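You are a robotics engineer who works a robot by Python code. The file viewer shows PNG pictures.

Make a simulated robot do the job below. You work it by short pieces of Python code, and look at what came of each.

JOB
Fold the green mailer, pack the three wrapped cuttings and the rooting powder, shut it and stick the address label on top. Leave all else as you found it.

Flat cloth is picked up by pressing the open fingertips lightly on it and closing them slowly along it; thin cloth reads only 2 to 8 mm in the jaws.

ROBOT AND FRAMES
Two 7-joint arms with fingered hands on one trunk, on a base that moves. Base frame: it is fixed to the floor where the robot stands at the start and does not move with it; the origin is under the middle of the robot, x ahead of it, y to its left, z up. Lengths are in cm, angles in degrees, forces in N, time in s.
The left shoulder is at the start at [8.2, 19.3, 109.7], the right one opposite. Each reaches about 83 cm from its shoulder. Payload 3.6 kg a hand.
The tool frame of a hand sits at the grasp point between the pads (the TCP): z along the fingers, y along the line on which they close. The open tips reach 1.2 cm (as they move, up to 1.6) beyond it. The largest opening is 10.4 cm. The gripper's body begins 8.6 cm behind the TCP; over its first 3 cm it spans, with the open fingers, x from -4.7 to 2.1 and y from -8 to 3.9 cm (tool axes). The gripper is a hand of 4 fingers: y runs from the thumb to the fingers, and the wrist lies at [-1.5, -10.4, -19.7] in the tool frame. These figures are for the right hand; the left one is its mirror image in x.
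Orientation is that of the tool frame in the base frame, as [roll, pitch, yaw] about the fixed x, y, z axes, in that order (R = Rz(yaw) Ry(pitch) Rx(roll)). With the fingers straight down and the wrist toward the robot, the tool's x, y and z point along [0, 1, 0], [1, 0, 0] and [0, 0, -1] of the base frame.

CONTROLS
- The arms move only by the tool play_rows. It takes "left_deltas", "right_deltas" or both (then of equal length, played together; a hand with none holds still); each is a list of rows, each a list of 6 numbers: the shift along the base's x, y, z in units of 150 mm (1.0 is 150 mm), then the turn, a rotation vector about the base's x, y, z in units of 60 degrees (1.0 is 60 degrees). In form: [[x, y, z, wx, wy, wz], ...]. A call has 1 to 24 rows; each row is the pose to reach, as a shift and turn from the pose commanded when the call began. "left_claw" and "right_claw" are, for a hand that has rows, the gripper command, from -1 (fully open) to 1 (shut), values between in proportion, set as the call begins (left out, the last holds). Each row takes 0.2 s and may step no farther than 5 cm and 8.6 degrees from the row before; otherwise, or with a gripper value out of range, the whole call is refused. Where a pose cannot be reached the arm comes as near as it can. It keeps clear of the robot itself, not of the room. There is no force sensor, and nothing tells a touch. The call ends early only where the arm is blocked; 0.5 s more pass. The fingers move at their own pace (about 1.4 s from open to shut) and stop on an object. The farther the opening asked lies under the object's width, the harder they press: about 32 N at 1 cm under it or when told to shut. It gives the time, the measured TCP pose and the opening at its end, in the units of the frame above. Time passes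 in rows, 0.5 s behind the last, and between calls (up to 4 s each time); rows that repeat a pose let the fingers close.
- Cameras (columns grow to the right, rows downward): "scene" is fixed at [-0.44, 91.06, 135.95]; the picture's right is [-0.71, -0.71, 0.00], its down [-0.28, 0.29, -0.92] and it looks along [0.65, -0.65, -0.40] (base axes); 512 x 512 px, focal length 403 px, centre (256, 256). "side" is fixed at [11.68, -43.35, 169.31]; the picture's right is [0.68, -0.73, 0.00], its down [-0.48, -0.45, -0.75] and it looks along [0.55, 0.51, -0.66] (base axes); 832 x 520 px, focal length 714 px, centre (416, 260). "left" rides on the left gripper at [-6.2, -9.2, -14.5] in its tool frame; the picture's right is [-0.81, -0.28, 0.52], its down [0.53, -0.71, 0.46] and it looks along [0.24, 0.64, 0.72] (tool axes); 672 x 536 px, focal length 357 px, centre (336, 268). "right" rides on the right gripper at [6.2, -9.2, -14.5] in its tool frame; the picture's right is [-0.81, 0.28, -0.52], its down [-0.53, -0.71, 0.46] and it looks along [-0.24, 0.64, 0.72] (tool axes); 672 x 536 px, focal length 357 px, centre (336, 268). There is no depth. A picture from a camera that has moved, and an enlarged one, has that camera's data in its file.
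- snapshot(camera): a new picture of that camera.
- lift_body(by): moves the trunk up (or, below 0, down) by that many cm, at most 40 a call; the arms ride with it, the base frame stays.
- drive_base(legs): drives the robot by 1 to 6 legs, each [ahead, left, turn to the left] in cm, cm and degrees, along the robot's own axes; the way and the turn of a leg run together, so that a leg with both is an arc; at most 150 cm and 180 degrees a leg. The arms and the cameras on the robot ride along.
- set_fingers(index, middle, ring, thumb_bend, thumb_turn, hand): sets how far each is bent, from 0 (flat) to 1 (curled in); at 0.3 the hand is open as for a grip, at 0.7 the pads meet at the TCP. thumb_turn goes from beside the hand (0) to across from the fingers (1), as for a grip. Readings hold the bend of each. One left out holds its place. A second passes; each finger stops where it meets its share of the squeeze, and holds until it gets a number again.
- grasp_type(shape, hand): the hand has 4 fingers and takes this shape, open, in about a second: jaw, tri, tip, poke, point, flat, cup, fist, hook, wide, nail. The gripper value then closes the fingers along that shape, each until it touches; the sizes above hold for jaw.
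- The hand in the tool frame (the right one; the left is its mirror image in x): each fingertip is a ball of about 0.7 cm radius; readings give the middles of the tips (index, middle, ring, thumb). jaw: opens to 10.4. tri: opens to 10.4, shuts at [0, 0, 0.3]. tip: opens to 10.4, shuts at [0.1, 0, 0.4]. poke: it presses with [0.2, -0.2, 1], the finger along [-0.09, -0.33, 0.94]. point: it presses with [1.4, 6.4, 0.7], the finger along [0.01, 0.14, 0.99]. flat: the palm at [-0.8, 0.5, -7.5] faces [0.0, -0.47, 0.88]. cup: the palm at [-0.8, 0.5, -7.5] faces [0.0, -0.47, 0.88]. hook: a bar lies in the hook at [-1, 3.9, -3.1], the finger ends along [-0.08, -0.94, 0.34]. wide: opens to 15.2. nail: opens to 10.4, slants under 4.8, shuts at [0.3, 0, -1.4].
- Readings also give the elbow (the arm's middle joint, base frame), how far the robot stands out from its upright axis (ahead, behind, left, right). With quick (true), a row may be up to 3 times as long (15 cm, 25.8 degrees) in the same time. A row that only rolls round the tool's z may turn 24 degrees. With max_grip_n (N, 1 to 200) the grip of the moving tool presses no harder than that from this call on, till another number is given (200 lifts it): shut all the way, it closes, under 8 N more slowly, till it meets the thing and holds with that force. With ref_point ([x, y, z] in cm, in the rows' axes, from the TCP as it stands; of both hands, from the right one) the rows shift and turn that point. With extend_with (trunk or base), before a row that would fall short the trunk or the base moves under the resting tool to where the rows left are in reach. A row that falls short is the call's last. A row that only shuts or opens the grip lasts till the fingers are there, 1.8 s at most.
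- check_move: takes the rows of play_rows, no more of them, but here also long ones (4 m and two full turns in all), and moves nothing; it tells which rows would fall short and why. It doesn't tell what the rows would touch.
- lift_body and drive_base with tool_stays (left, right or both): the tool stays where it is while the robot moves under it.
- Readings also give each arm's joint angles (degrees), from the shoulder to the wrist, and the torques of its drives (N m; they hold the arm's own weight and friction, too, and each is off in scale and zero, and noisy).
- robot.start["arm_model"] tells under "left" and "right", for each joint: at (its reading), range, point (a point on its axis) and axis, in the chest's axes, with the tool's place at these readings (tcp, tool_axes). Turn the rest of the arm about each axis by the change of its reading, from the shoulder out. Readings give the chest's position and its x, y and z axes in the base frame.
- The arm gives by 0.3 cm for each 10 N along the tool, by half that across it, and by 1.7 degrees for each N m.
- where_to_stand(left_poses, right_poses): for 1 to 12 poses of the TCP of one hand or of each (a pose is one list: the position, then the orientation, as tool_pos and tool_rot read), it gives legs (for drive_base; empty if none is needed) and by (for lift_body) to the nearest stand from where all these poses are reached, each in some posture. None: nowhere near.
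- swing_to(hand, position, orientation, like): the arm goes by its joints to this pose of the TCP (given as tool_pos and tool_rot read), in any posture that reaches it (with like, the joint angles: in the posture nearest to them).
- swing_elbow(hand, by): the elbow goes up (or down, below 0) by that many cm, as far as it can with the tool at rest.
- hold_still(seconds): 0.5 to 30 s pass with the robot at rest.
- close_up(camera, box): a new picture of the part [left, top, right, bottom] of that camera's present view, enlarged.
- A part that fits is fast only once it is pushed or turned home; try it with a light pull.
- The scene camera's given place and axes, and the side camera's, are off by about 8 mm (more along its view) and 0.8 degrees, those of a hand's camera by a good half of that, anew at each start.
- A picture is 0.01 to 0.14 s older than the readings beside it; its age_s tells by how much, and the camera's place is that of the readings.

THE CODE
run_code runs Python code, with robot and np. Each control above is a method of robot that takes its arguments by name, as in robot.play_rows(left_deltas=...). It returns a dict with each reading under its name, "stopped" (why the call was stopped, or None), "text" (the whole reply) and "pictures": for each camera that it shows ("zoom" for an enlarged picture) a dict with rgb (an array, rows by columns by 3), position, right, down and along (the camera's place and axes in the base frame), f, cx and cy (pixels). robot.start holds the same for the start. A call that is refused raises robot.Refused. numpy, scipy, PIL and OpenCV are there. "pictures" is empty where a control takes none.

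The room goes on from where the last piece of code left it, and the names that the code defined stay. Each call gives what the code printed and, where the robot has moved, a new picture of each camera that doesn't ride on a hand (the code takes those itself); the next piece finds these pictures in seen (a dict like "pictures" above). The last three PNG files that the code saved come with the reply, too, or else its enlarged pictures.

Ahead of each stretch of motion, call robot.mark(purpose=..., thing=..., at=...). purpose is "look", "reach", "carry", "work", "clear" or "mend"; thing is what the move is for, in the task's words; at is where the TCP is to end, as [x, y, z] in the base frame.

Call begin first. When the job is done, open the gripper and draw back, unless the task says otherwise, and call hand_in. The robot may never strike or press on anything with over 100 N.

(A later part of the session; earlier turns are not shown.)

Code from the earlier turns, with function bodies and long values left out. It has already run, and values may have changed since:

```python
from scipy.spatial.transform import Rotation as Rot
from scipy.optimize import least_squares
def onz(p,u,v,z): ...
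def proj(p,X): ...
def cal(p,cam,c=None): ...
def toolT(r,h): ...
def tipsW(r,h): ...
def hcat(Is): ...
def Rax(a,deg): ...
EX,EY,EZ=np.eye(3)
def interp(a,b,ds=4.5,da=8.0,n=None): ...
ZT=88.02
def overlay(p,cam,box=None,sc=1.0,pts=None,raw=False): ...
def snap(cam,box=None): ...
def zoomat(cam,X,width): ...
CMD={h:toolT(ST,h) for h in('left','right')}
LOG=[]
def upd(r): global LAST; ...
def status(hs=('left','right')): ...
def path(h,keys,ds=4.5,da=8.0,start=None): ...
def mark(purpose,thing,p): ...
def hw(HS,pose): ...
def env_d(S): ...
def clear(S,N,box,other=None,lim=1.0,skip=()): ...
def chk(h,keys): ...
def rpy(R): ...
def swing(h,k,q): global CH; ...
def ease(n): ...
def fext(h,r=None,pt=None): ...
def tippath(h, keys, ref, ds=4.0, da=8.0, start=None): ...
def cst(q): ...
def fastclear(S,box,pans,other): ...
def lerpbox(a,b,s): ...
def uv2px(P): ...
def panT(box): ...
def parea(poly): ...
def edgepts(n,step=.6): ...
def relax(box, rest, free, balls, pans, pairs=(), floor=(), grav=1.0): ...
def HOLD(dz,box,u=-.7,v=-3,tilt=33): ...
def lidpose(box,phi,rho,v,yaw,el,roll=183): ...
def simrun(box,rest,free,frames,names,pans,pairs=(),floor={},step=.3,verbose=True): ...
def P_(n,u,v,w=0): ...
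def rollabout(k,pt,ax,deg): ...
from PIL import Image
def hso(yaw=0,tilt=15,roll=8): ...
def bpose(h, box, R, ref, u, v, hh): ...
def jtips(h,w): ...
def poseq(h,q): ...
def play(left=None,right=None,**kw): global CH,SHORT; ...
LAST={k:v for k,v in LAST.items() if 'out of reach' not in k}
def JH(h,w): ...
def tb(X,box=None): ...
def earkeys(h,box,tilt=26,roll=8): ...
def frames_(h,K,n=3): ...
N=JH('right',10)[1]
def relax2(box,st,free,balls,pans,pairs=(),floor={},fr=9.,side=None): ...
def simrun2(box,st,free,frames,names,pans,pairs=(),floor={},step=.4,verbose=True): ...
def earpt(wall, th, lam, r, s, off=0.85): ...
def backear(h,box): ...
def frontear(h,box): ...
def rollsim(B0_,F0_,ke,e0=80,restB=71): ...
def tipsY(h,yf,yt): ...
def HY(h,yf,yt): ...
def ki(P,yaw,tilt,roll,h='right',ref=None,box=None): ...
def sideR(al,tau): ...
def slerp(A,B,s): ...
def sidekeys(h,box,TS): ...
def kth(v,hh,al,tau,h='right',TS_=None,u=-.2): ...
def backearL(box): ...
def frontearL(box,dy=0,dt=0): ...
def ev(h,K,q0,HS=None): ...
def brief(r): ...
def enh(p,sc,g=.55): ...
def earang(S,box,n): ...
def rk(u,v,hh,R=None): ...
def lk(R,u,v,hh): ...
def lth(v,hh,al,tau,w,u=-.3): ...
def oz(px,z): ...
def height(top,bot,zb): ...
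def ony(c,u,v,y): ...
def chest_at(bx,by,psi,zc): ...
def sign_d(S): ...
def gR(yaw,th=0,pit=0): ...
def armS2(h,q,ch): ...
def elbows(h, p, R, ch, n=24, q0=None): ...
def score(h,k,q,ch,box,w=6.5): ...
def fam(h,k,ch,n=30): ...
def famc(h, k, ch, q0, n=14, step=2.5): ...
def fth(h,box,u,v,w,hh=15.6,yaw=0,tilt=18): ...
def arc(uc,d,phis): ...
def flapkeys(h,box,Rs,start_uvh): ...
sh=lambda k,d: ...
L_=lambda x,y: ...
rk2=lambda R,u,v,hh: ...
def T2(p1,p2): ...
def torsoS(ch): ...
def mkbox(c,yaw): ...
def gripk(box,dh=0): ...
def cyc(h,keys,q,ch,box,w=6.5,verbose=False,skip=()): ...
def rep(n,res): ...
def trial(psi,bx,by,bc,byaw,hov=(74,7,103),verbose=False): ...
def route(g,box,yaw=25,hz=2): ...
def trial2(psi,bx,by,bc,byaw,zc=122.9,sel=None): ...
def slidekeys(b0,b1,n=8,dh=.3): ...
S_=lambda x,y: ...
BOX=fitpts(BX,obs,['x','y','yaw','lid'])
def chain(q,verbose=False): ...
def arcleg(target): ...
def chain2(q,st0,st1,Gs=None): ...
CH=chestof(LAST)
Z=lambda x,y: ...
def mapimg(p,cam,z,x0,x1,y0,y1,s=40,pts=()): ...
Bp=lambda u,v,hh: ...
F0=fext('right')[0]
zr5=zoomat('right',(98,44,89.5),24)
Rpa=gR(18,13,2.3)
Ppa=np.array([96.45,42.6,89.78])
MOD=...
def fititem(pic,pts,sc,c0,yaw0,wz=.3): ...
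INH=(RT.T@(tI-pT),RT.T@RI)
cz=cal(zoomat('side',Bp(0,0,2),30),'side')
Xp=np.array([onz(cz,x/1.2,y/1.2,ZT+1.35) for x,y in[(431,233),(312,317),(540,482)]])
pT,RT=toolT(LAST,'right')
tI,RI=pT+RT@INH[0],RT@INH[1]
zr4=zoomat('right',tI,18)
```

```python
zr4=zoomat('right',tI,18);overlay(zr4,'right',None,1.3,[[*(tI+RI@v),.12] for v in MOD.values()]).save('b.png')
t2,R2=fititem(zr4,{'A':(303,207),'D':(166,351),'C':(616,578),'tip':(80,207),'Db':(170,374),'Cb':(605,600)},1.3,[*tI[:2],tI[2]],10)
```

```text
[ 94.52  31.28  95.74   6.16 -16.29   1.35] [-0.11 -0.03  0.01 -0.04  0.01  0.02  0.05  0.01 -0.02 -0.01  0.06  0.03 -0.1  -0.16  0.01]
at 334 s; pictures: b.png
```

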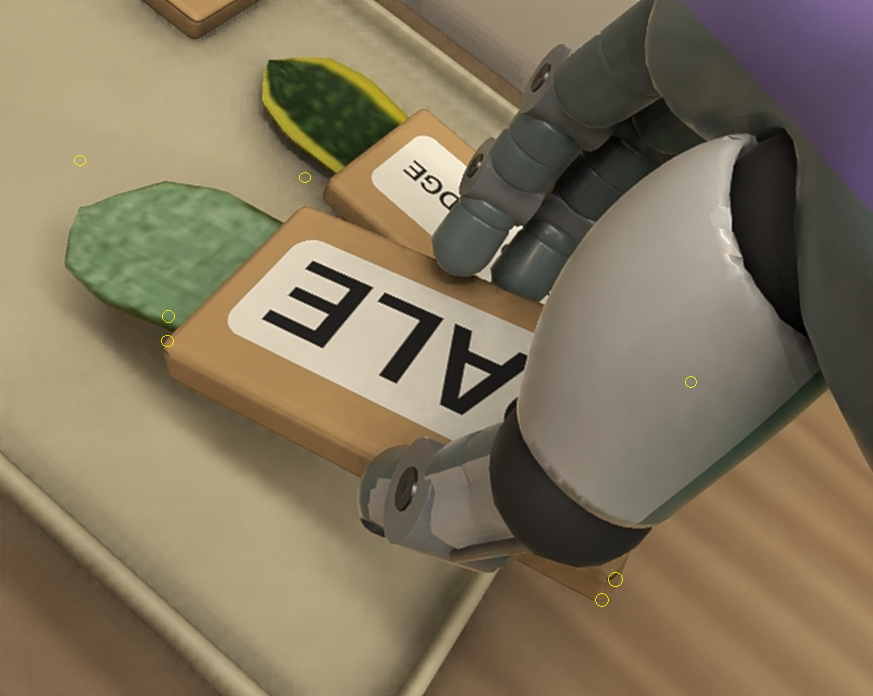

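```python
INH=(RT.T@(t2+[0,0,.45]-pT),RT.T@R2)
def itemk(t,R): Rh=R@INH[1].T;return (np.array(t)-Rh@INH[0],Rh)
def itemS(k): return np.array([[*(k[0]+k[1]@(INH[0]+INH[1]@np.array(v))),.2] for v in[(2.5,5,-1),(-2.5,5,-1),(2.5,-5,-1),(-2.5,-5,-1),(0,9.5,-.6),(2,7.5,-.6),(-2,7.5,-.6),(2.5,0,-1),(-2.5,0,-1)]])
def putkeys(u,v,htop,yaw=18,droop=-3):
    Ri=Rax(EZ,BOX['yaw']+yaw)@Rax(EX,droop);kf=itemk(Bp(u,v,htop),Ri);Rc=CMD['right'][1]
    return [(np.array([89,19,99.5]),slerp(Rc,kf[1],.45)),(itemk(Bp(-10,2,11.6),Ri)[0],slerp(Rc,kf[1],.85)),itemk(Bp(u-1.2,v+.3,11),Ri),itemk(Bp(u,v,7),Ri),itemk(Bp(u,v,htop+1.5),Ri),kf]
KR=putkeys(-.3,-1.7,2.55)
q=rep('put PALE',cyc('right',KR,np.array(LAST['right_joint angles']),CH,BOX,5,verbose=True));print(chk('right',KR))
print([clear(itemS(k),['i']*9,BOX,lim=1.5) for k in path('right',KR)]);print(tb(itemS(KR[-1])).round(1).tolist(),tb(KR[-1][0]+np.array(LAST['right_fingertips'])@KR[-1][1].T).round(2).tolist())
```

```text
[ 89.  19. 100.] [  0.  42.  56. 117.  37. -82.  46.] elb [ 55.   0. 102.] e 0.0 sign 12.9
    [ 80.   4. 100.] [-10.  20.  82. 131.  38. -85.  46.] elb [42. -1. 98.] e 0.0 sign 26.7
    [ 80.  -5. 100.] [-12.  18.  92. 121.  41. -80.  41.] elb [41. -2. 99.] e 0.0 sign 34.5
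    [80. -7. 96.] [-10.  15.  89. 116.  40. -73.  37.] elb [40. -1. 98.] e 0.0 sign 35.3
    [80. -7. 93.] [ -9.  12.  87. 114.  38. -69.  35.] elb [39.  0. 97.] e 0.0 sign 35.1
    [80. -7. 91.] [ -8.  11.  86. 113.  37. -67.  34.] elb [39.  1. 96.] e 0.0 sign 35.0
   put PALE [ -8.  11.  86. 113.  37. -67.  34.] fR 0.4 sR 1.7 B 1.9 lid 2.1 F 2.4 | m13(j4) e0.0 tot82
every row is in reach
['', '', '', '', '', '', '', '', '', '', '', '', '', 'table:1.09(i) base:0.89(i)']
[[0.6, 3.8, 1.3], [-4.2, 2.2, 1.3], [3.6, -5.7, 1.8], [-1.1, -7.3, 1.8], [-3.2, 7.3, 1.5], [-0.7, 6.0, 1.6], [-4.5, 4.8, 1.6], [2.1, -1.0, 1.6], [-2.7, -2.5, 1.6]] [[1.54, -0.52, 3.35], [2.6, -1.44, 2.48], [3.13, -3.15, 2.22], [-3.07, -3.42, 2.62]]
at 334 s; pictures: scene, side
```

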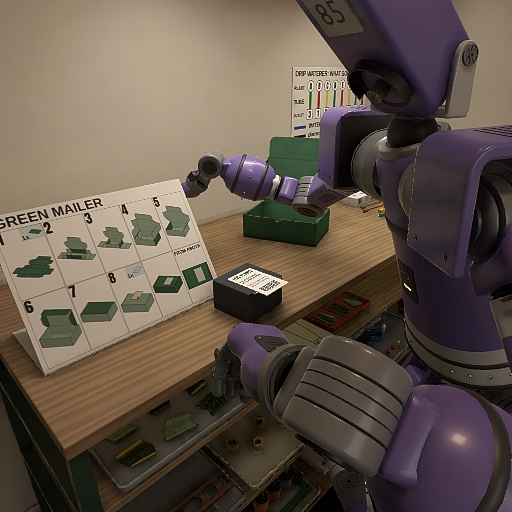

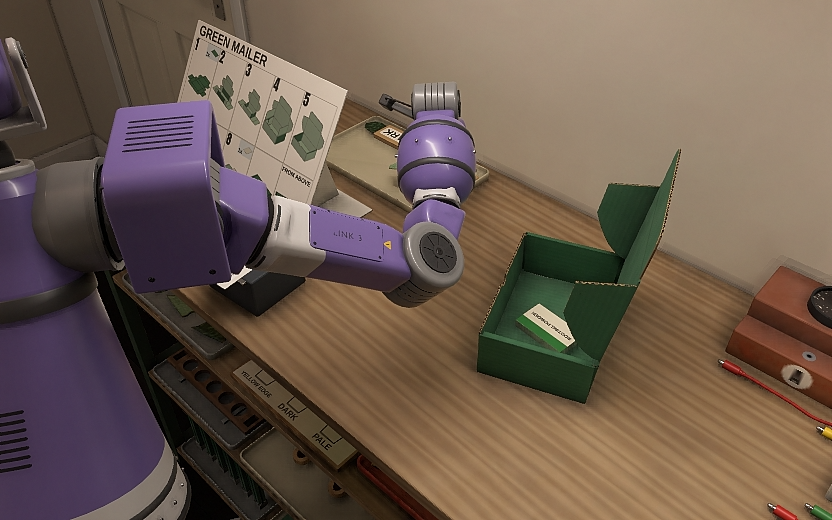

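```python
KR=putkeys(-.4,-1.3,2.95,23,-7)
q=rep('put PALE',cyc('right',KR,np.array(LAST['right_joint angles']),CH,BOX,5));print(chk('right',KR))
print([clear(itemS(k),['i']*9,BOX,lim=1.5) for k in path('right',KR)])
r=play(right=path('right',KR[:-1],ds=4.0))
print(LAST['right_grip_width'],LAST['right_fingertips'],LAST['right_elbow'])
pT,RT=toolT(LAST,'right');tI,RI=pT+RT@INH[0],RT@INH[1];pts=[[*(tI+RI@v),.12] for v in MOD.values()]
zr4=zoomat('right',tI,20);hcat([overlay(zr4,'right',None,1.2,pts),overlay(zoomat('side',Bp(0,0,3),30),'side',None,1.2,pts)]).save('b.png')
```

```text
put PALE [-10.  15.  86. 111.  40. -70.  29.] fR 0.8 B 2.0 lid 2.0 F 2.5 sR 3.0 | m15(j4) e0.0 tot81
every row is in reach
['', '', '', '', '', '', '', '', '', '', '', 'table:1.00(i) base:0.80(i)']
4.01 [[0.58, 2.28, 0.25], [-1.26, 2.56, 0.46], [-2.81, 2.25, 0.01], [-0.07, -3.14, 0.24]] [40.47, -0.19, 97.42]
at 338 s; pictures: scene, side, b.png
```

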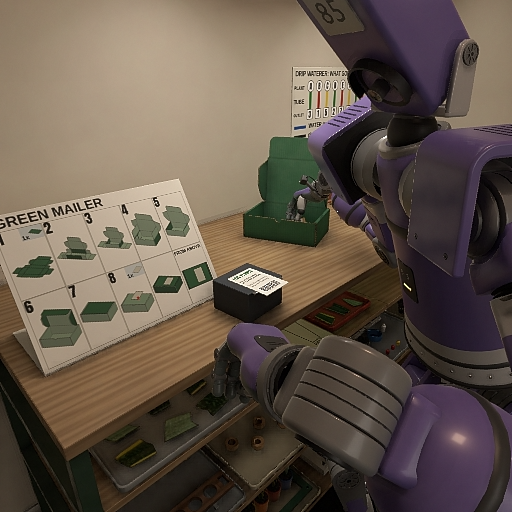

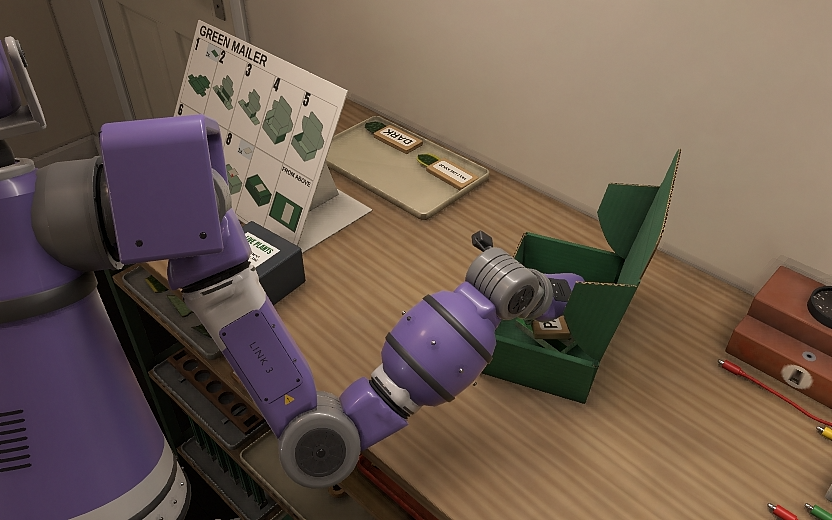

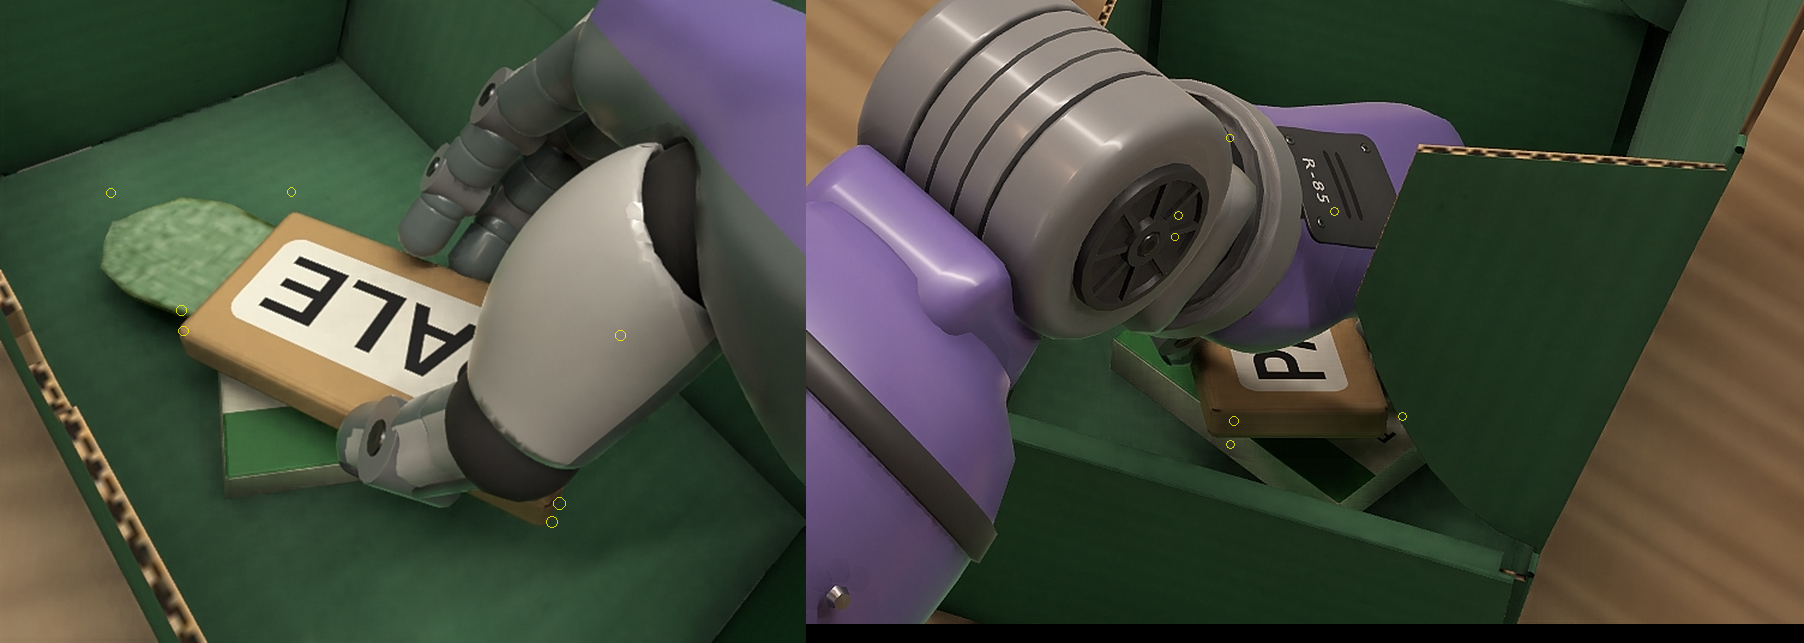

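```python
p,R=CMD['right'];F0=fext('right')[0]
r=play(right=[(p+[0,0,-.7],R),(p+[0,0,-1.3],R)]);print(fext('right')[0]-F0)
p,R=CMD['right']
Rye=gR(2,2,1);Pye=np.array([102.9,33.6,90.0])
mark('clear','wrapped cutting PALE',Bp(-3,0,11))
Rm=gR(BOX['yaw']+40,8,2)
KR=[(p+[0,0,.1],R),(p+[0,0,.4],R),(p+Rax(EZ,BOX['yaw'])@[-.3,.8,4],slerp(R,Rm,.3)),(Bp(-2.5,0.5,11),Rm)]
rep('out',cyc('right',KR,np.array(LAST['right_joint angles']),CH,BOX,5.8))
r=play(right=KR[:2]+path('right',KR[2:],start=KR[1],ds=4),right_claw=1-2*5.9/15.2)
zr4=zoomat('right',Bp(0,0,2),26);hcat([enh(zr4,1.2,.7),enh(zoomat('side',Bp(0,0,3),30),1.2,.7)]).save('b.png')
mapimg(zr5,'right',89.8,96,111,24,46,36).save('a.png')
```

```text
[-1.17 -0.21  1.77]
   out [-15.  30.  84. 117.  36. -91.  36.] fR 1.0 B 1.9 lid 2.0 F 2.9 sR 3.3 | m24(j6) e0.0 tot21
at 340 s; pictures: scene, side, b.png, a.png
```

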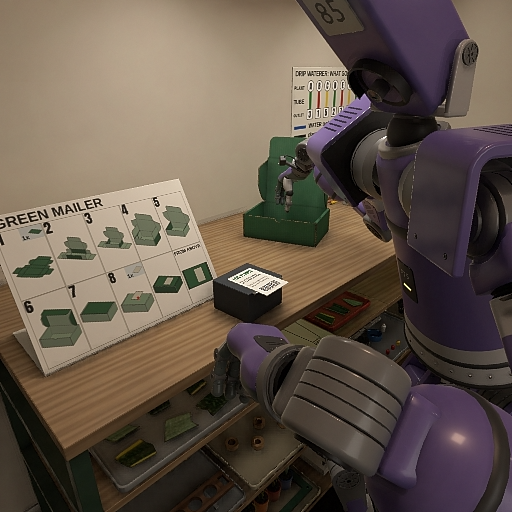

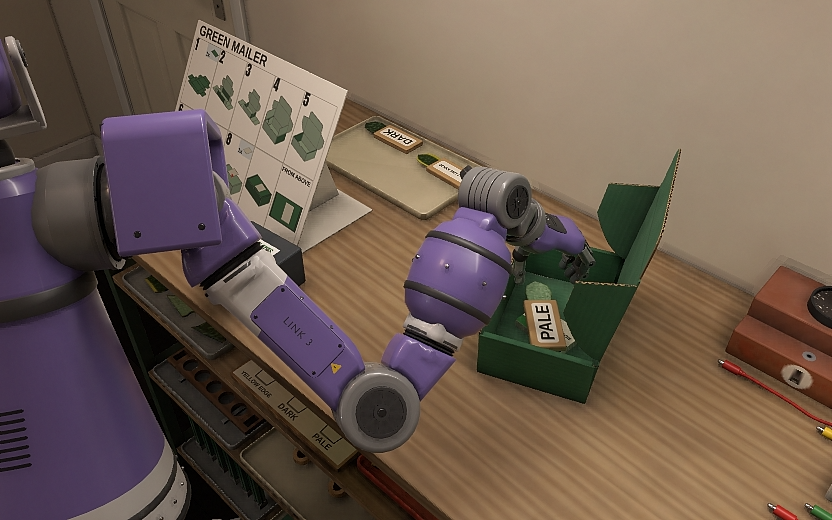

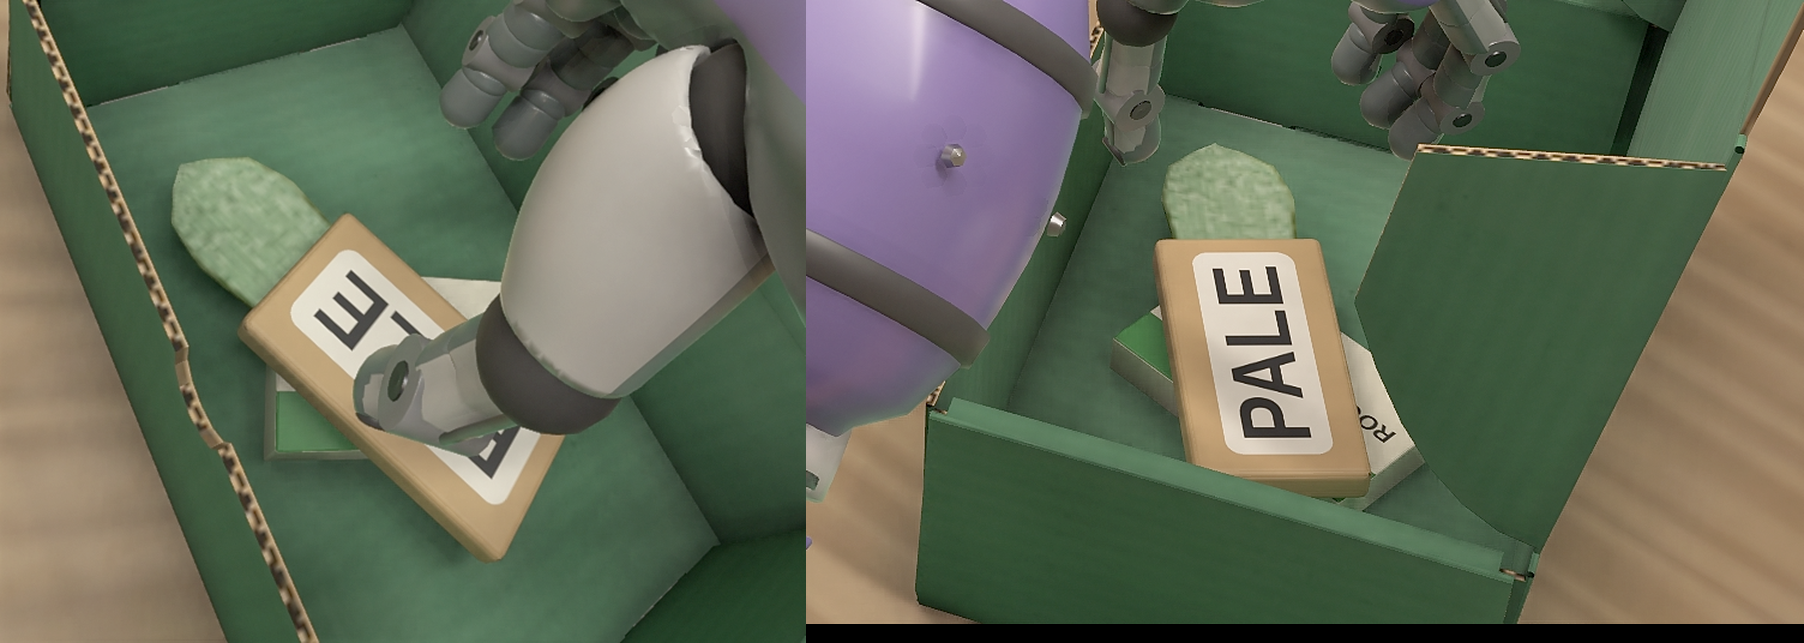

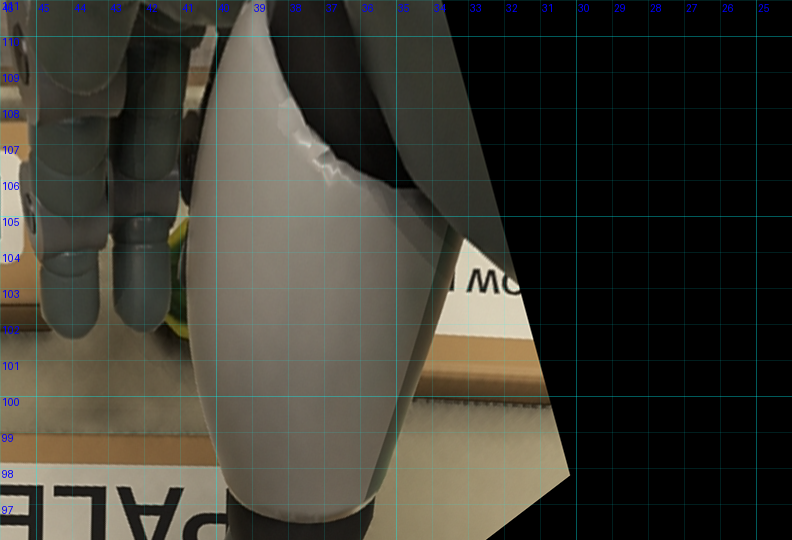

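```python
import inspect
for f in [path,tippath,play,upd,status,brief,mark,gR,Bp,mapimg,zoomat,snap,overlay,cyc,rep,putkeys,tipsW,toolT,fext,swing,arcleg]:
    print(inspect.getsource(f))
```

```text
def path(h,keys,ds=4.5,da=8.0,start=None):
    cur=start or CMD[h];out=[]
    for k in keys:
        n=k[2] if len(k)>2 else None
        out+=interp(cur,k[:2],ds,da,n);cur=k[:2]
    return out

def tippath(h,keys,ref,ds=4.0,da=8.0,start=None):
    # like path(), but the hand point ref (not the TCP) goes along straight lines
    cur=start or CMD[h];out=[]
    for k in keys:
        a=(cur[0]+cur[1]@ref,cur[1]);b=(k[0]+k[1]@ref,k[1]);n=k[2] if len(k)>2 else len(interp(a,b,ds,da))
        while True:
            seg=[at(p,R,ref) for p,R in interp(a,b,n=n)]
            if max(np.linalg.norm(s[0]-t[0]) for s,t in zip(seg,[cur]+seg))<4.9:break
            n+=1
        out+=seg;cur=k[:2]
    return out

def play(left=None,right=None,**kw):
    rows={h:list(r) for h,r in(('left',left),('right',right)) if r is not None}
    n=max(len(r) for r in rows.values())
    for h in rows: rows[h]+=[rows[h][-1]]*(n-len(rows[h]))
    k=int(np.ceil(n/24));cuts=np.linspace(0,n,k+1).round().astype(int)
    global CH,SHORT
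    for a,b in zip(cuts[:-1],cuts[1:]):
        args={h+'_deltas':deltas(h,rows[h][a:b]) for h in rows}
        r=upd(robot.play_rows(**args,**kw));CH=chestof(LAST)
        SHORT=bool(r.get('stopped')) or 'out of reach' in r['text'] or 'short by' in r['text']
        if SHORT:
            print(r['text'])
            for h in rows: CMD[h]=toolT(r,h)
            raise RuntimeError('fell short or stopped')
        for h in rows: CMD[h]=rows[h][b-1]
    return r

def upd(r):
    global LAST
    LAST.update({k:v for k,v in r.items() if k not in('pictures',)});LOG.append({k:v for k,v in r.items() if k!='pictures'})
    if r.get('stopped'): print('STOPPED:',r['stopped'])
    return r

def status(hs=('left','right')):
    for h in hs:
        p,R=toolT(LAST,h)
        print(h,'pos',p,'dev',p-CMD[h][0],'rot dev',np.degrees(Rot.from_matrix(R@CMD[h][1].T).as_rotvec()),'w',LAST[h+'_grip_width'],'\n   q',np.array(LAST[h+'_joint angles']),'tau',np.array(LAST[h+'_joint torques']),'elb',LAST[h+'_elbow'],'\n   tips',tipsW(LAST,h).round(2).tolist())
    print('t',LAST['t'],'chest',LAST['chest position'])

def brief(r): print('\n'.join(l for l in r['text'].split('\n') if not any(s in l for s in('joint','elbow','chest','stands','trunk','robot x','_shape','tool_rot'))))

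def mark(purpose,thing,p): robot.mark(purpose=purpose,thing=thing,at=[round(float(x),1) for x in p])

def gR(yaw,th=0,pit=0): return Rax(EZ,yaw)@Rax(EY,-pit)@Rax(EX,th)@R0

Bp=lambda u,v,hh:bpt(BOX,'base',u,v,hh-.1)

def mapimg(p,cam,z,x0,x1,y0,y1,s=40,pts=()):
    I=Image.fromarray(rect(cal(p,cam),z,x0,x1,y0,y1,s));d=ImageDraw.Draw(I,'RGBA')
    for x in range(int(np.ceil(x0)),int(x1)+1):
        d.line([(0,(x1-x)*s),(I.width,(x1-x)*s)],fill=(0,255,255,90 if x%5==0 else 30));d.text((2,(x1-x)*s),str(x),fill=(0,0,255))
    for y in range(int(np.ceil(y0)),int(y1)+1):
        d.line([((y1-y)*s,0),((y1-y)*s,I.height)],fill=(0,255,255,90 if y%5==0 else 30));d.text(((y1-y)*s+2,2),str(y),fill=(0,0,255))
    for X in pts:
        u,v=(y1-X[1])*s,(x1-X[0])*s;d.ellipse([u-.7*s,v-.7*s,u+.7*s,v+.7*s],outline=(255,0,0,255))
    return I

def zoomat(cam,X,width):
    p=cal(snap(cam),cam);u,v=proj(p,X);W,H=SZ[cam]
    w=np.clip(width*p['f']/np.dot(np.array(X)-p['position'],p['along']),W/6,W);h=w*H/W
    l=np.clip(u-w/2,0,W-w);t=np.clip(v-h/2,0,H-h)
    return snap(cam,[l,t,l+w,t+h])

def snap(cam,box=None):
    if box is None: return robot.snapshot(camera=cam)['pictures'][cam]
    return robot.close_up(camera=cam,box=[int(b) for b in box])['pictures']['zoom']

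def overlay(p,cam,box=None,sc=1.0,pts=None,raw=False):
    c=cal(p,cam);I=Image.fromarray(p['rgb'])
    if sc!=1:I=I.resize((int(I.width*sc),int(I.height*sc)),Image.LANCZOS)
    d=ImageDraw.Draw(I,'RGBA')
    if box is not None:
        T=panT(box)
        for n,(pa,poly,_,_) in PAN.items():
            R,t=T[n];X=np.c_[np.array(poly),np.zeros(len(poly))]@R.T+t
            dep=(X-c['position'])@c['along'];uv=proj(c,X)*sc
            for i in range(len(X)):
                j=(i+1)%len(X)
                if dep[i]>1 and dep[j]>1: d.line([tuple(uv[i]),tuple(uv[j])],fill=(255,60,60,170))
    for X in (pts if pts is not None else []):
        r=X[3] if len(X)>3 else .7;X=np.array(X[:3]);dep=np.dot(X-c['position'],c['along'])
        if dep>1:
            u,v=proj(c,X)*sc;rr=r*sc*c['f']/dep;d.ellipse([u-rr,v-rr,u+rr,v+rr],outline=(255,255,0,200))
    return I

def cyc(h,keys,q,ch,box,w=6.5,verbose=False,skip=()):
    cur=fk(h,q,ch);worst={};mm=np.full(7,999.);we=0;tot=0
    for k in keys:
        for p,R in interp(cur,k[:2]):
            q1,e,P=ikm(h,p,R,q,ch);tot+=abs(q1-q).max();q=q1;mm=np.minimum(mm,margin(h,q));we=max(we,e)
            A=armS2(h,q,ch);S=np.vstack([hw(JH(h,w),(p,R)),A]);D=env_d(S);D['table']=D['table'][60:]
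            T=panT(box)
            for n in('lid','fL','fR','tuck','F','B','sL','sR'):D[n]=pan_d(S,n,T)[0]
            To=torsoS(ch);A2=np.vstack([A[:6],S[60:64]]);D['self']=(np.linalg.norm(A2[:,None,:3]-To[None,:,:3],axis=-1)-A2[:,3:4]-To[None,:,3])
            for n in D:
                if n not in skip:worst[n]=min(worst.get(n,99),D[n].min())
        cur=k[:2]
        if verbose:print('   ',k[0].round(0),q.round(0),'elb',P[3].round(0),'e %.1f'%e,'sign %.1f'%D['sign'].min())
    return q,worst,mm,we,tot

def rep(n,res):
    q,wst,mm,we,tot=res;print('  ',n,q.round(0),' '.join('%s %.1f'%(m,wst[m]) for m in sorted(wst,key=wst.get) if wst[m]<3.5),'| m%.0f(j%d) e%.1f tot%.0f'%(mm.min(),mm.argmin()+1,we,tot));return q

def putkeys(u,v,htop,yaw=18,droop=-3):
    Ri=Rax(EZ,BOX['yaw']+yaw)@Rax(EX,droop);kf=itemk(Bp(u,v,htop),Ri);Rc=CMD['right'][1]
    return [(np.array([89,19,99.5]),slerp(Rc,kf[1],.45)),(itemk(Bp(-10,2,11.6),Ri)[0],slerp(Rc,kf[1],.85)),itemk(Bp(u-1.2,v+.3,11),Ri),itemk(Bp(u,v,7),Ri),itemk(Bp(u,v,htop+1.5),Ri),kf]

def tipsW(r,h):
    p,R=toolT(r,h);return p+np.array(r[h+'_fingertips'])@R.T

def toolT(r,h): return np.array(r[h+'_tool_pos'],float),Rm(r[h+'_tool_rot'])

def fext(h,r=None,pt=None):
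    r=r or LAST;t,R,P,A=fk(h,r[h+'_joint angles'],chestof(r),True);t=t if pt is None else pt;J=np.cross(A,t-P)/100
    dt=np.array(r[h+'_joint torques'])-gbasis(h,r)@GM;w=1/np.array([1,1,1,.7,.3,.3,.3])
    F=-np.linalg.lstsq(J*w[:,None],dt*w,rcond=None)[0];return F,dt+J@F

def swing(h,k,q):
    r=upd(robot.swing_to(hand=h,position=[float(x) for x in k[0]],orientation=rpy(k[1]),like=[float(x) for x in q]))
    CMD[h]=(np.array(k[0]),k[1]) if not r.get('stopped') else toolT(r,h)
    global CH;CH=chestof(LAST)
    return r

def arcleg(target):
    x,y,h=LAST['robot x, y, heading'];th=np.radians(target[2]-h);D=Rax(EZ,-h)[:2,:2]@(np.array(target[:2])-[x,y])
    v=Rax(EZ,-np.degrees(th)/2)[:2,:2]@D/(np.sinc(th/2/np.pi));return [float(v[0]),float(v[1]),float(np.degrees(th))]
at 340 s; pictures: none, as the robot has not moved
```

```python
ps=snap('scene');pd=snap('side');pr=snap('right')
Image.fromarray(pd['rgb']).resize((1248,780),Image.LANCZOS).save('a.png')
Image.fromarray(pr['rgb']).resize((1008,804),Image.LANCZOS).save('b.png')
z=zoomat('side',(100,40,89.5),40)
mapimg(z,'side',89.8,86,112,22,60,s=28).save('c.png')
status()
print(BOX)
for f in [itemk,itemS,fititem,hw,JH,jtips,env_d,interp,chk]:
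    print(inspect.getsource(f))
print(MOD,INH)
```

```text
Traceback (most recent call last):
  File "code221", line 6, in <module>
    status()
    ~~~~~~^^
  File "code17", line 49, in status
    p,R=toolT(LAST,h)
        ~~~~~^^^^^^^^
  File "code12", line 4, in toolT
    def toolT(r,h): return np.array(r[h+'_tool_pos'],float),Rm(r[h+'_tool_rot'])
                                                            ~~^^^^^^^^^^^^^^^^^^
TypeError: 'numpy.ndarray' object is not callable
at 340 s; pictures: a.png, b.png, c.png
```

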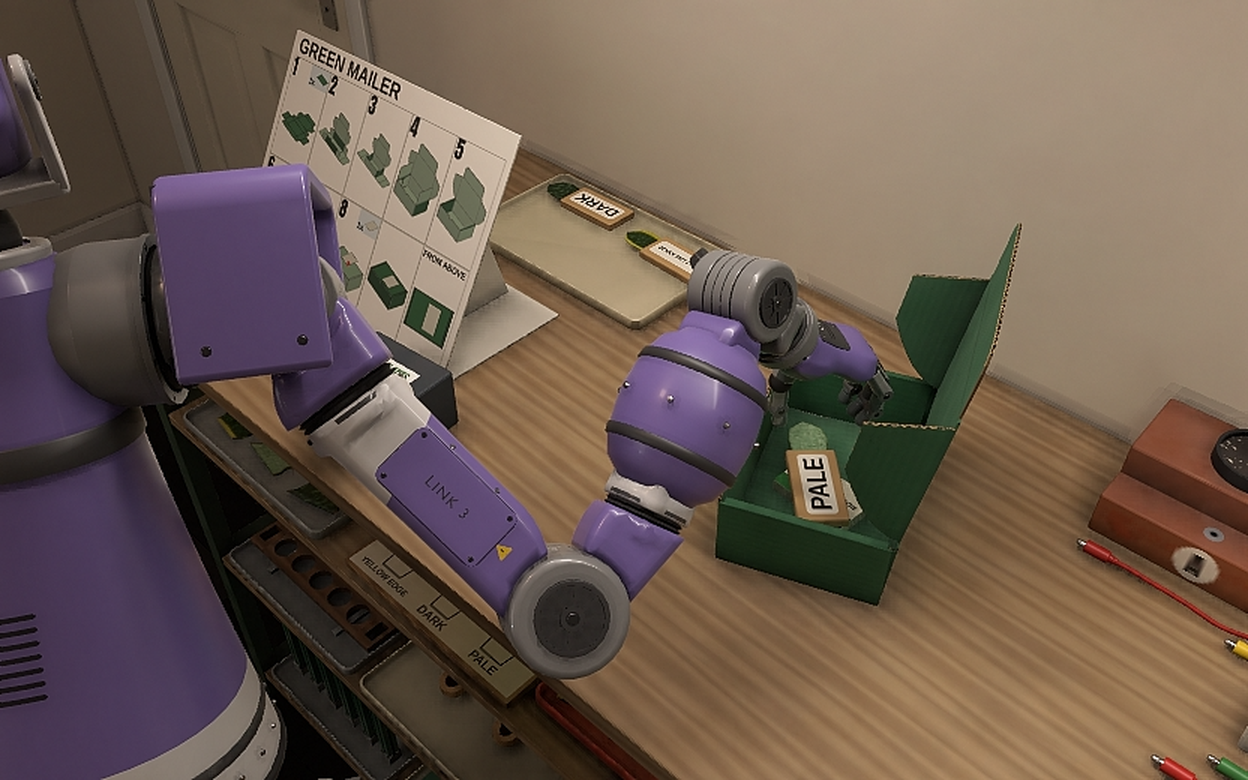

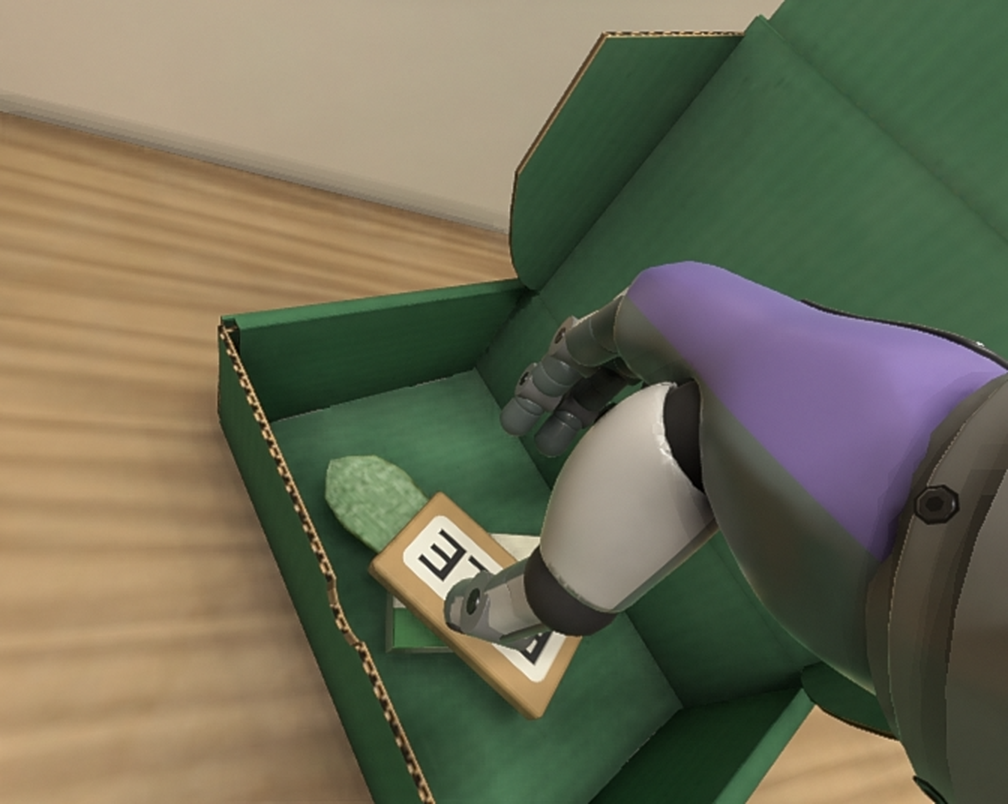

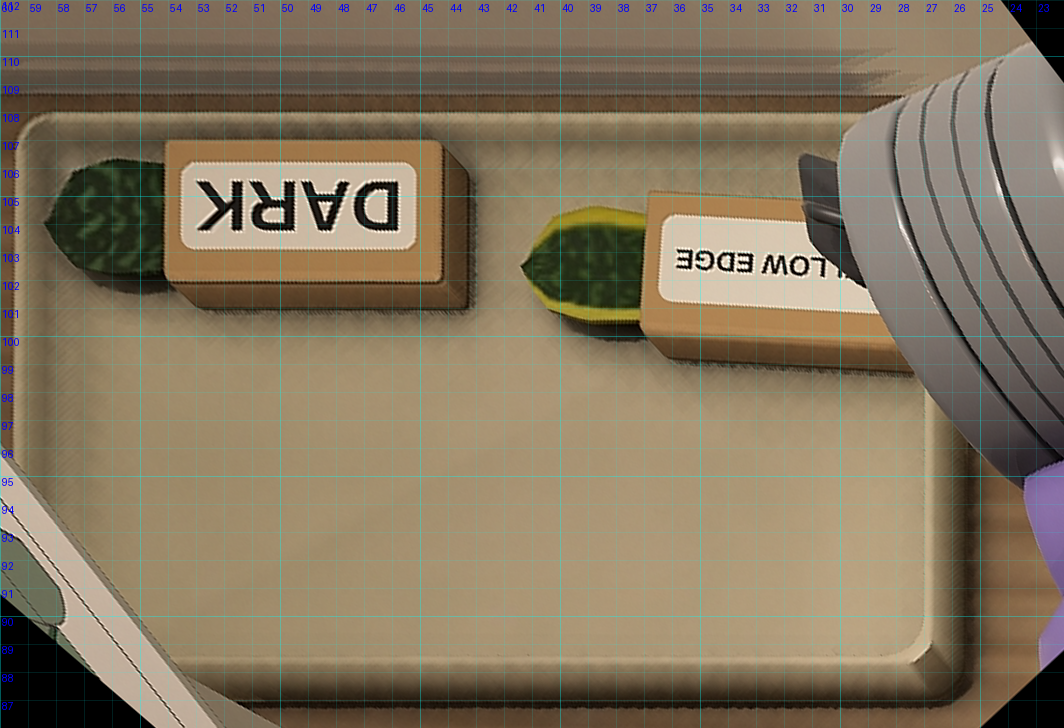

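```python
def Rm(rpy_): return Rot.from_euler('xyz',rpy_,degrees=True).as_matrix()
status()
print(BOX)
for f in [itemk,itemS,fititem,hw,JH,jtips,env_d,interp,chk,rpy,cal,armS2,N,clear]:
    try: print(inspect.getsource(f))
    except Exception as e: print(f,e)
print(MOD,INH)
```

```text
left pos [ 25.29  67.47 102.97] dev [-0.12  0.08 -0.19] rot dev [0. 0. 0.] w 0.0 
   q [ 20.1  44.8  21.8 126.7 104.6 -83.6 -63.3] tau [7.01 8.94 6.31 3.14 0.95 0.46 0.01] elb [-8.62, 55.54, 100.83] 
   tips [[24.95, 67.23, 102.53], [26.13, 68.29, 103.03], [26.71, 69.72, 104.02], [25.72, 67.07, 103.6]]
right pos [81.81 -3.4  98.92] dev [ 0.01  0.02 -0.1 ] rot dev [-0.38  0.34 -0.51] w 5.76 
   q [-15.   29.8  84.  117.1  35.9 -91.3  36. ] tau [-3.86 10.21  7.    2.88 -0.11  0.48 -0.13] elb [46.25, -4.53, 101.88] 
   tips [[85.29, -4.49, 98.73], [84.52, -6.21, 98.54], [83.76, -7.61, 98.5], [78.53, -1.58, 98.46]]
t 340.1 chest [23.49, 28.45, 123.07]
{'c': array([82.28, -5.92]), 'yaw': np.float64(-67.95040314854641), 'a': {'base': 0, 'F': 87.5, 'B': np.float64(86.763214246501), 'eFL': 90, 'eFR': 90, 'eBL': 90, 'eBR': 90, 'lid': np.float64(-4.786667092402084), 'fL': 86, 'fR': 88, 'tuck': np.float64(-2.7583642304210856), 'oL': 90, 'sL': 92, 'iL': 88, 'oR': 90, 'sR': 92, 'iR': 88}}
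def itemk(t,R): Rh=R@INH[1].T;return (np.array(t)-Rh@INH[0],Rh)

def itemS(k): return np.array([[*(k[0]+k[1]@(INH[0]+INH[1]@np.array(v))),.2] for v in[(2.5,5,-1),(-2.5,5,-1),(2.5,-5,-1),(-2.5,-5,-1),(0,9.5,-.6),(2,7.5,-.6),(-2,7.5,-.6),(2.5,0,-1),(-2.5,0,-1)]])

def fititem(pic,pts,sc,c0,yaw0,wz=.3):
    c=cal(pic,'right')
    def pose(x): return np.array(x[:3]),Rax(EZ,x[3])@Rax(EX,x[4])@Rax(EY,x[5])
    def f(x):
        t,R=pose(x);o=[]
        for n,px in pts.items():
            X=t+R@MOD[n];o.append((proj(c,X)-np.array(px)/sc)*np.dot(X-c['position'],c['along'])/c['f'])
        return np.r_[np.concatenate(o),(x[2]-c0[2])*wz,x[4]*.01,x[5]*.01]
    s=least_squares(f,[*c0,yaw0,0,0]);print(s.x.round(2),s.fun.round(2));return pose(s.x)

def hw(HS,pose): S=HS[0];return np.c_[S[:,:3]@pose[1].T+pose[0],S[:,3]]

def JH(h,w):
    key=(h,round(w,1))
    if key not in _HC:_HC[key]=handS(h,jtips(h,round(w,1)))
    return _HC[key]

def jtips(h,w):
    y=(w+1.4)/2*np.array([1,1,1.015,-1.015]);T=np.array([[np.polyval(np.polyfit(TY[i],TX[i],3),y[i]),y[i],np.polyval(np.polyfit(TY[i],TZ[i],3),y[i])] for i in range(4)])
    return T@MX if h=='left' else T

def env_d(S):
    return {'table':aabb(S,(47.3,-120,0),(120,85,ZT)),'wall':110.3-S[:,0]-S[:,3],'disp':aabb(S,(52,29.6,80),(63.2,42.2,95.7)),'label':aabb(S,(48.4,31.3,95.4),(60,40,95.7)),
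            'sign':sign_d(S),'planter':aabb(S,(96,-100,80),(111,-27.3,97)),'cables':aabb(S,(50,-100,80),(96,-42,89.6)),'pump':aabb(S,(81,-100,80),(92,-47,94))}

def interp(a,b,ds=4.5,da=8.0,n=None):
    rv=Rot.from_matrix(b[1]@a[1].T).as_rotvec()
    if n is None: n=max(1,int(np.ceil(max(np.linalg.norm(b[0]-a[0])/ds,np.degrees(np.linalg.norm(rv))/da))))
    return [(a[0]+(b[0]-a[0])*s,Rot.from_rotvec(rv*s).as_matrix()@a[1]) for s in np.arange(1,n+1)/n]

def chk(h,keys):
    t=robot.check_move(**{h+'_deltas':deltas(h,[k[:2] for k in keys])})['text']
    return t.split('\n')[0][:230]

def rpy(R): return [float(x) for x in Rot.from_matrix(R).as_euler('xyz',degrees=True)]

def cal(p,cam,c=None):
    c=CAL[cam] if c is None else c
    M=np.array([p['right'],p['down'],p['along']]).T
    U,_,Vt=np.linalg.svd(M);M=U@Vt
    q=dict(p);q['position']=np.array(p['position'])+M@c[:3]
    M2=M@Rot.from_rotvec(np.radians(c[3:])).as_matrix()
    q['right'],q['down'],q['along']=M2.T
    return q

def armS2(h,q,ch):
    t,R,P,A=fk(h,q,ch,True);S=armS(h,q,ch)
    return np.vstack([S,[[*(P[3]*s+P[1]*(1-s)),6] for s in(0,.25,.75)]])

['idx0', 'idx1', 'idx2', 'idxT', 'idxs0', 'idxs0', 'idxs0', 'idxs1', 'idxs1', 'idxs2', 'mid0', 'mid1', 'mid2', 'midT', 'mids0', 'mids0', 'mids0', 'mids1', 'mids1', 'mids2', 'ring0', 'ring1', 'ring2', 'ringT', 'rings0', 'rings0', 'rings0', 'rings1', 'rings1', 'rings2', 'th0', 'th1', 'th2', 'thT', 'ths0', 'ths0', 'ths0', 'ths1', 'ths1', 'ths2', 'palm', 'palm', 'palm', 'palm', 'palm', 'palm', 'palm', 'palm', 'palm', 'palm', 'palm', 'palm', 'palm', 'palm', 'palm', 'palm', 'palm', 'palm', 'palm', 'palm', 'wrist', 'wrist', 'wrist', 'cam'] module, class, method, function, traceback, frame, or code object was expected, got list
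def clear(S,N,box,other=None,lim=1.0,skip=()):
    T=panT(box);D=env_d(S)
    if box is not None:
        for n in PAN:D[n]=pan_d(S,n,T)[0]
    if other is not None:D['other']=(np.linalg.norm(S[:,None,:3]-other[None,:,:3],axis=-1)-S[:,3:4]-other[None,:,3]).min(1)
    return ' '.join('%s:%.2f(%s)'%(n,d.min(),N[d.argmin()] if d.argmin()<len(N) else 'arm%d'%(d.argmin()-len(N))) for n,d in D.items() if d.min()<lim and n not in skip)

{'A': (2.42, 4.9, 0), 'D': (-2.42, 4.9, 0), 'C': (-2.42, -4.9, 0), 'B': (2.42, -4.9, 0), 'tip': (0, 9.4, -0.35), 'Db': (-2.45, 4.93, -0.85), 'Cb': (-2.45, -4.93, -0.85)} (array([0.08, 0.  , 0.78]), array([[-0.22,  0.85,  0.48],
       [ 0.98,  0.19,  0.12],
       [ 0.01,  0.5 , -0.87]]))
at 340 s; pictures: none, as the robot has not moved
```

```python
Rye=gR(2,2,1);Pye=np.array([102.8,33.4,89.8]);Rc=CMD['right'][1]
q0=np.array(LAST['right_joint angles'],float)
keysY=[(Bp(-12,5,11.3),slerp(Rc,Rye,.3)),(np.array([93,24,97.5]),slerp(Rc,Rye,.75)),(Pye+[-1.2,-1,5.2],Rye),(Pye+[0,0,2.8],Rye)]
res=cyc('right',keysY+[(Pye,Rye)],q0,CH,BOX,w=5.9,verbose=True);rep('ye',res)
print(chk('right',keysY+[(Pye,Rye)]))
S=hw(JH('right',5.9),(Pye,Rye));print(S[:40,0].max(),(S[:,0]+S[:,3]).max(), S[[3,13,23,33]].round(2))
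print(np.degrees(Rot.from_matrix(Rye@Rc.T).magnitude()))
```

```text
[82.  7. 99.] [-11.  35.  71. 125.  34. -96.  43.] elb [ 49.  -3. 102.] e 0.0 sign 20.4
    [93. 24. 98.] [ 11.  61.  29. 103.  34. -85.  55.] elb [ 63.   2. 108.] e 0.0 sign 5.4
    [102.  32.  95.] [ 55.  60. -12.  70.  34. -72.  43.] elb [ 68.  12. 110.] e 0.0 sign 6.7
    [103.  33.  93.] [ 59.  56. -14.  63.  31. -68.  41.] elb [ 68.  14. 109.] e 0.0 sign 6.3
    [103.  33.  90.] [ 57.  55. -15.  60.  30. -64.  42.] elb [ 68.  15. 108.] e 0.0 sign 6.6
   ye [ 57.  55. -15.  60.  30. -64.  42.] F 1.7 wall 1.9 sL 3.2 | m19(j4) e0.0 tot114
every row is in reach
107.40923101912782 108.35923101912782 [[106.44  34.14  89.05   0.7 ]
 [106.5   32.46  88.93   0.7 ]
 [106.61  30.81  89.27   0.7 ]
 [ 99.11  33.3   89.04   0.72]]
30.39361151861445
at 340 s; pictures: scene, side
```

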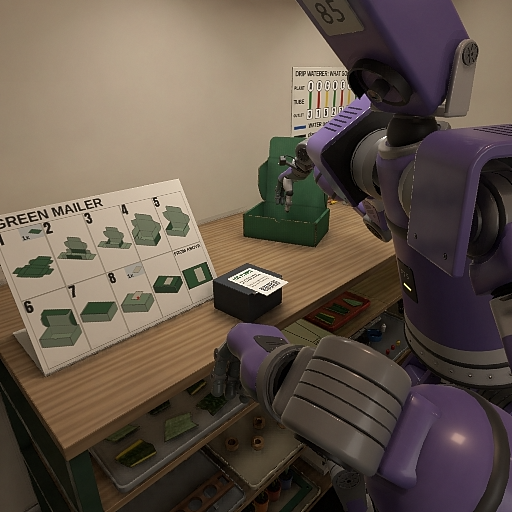

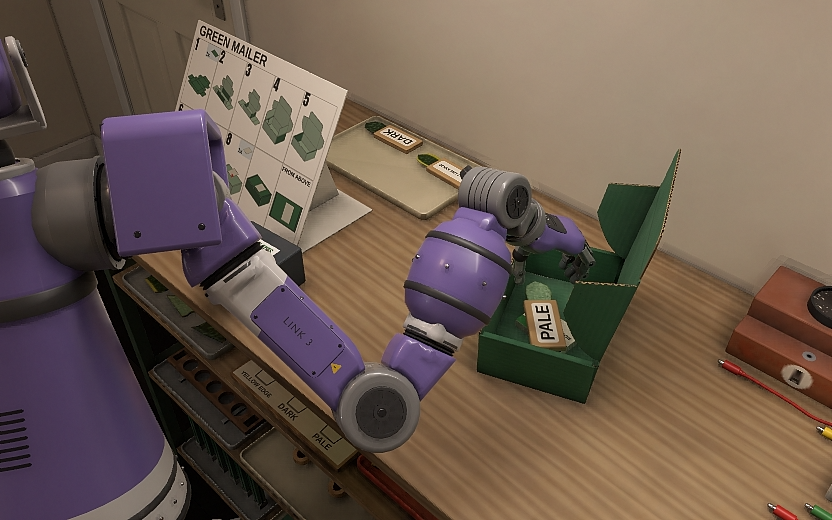

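```python
Rye=gR(-3,2,1);Pye=np.array([102.8,33.3,89.8])
keysY=[(Bp(-12,5,11.6),slerp(Rc,Rye,.3)),(np.array([93,24,97.5]),slerp(Rc,Rye,.75)),(Pye+[-1.2,-1,5.2],Rye),(Pye+[0,0,2.8],Rye)]
rep('ye',cyc('right',keysY+[(Pye,Rye)],q0,CH,BOX,w=5.9))
mark('reach','wrapped cutting (yellow edge)',Pye)
r=play(right=path('right',keysY),right_claw=1-2*5.9/15.2);status(('right',))
p=zoomat('right',(103,34,89.8),26)
mapimg(p,'right',89.8,95,111,25,45,s=45,pts=tipsW(LAST,'right')).save('a.png')
pr=snap('right');Image.fromarray(pr['rgb']).resize((1008,804),Image.LANCZOS).save('b.png')
```

```text
ye [ 58.  54. -16.  60.  27. -66.  47.] F 1.8 wall 2.1 sL 3.4 | m18(j6) e0.0 tot115
right pos [102.64  33.31  92.73] dev [-0.16  0.01  0.13] rot dev [-0.18  0.31 -0.12] w 5.76 
   q [ 59.4  54.7 -13.   63.7  26.8 -71.7  45.6] tau [10.48 11.99  7.33  3.36 -0.41  0.46 -0.07] elb [68.3, 14.77, 108.85] 
   tips [[106.25, 33.78, 92.39], [106.28, 31.89, 92.4], [106.18, 30.3, 92.51], [98.89, 33.52, 92.34]]
t 343.0 chest [23.54, 28.43, 122.97]
at 343 s; pictures: scene, side, a.png, b.png
```

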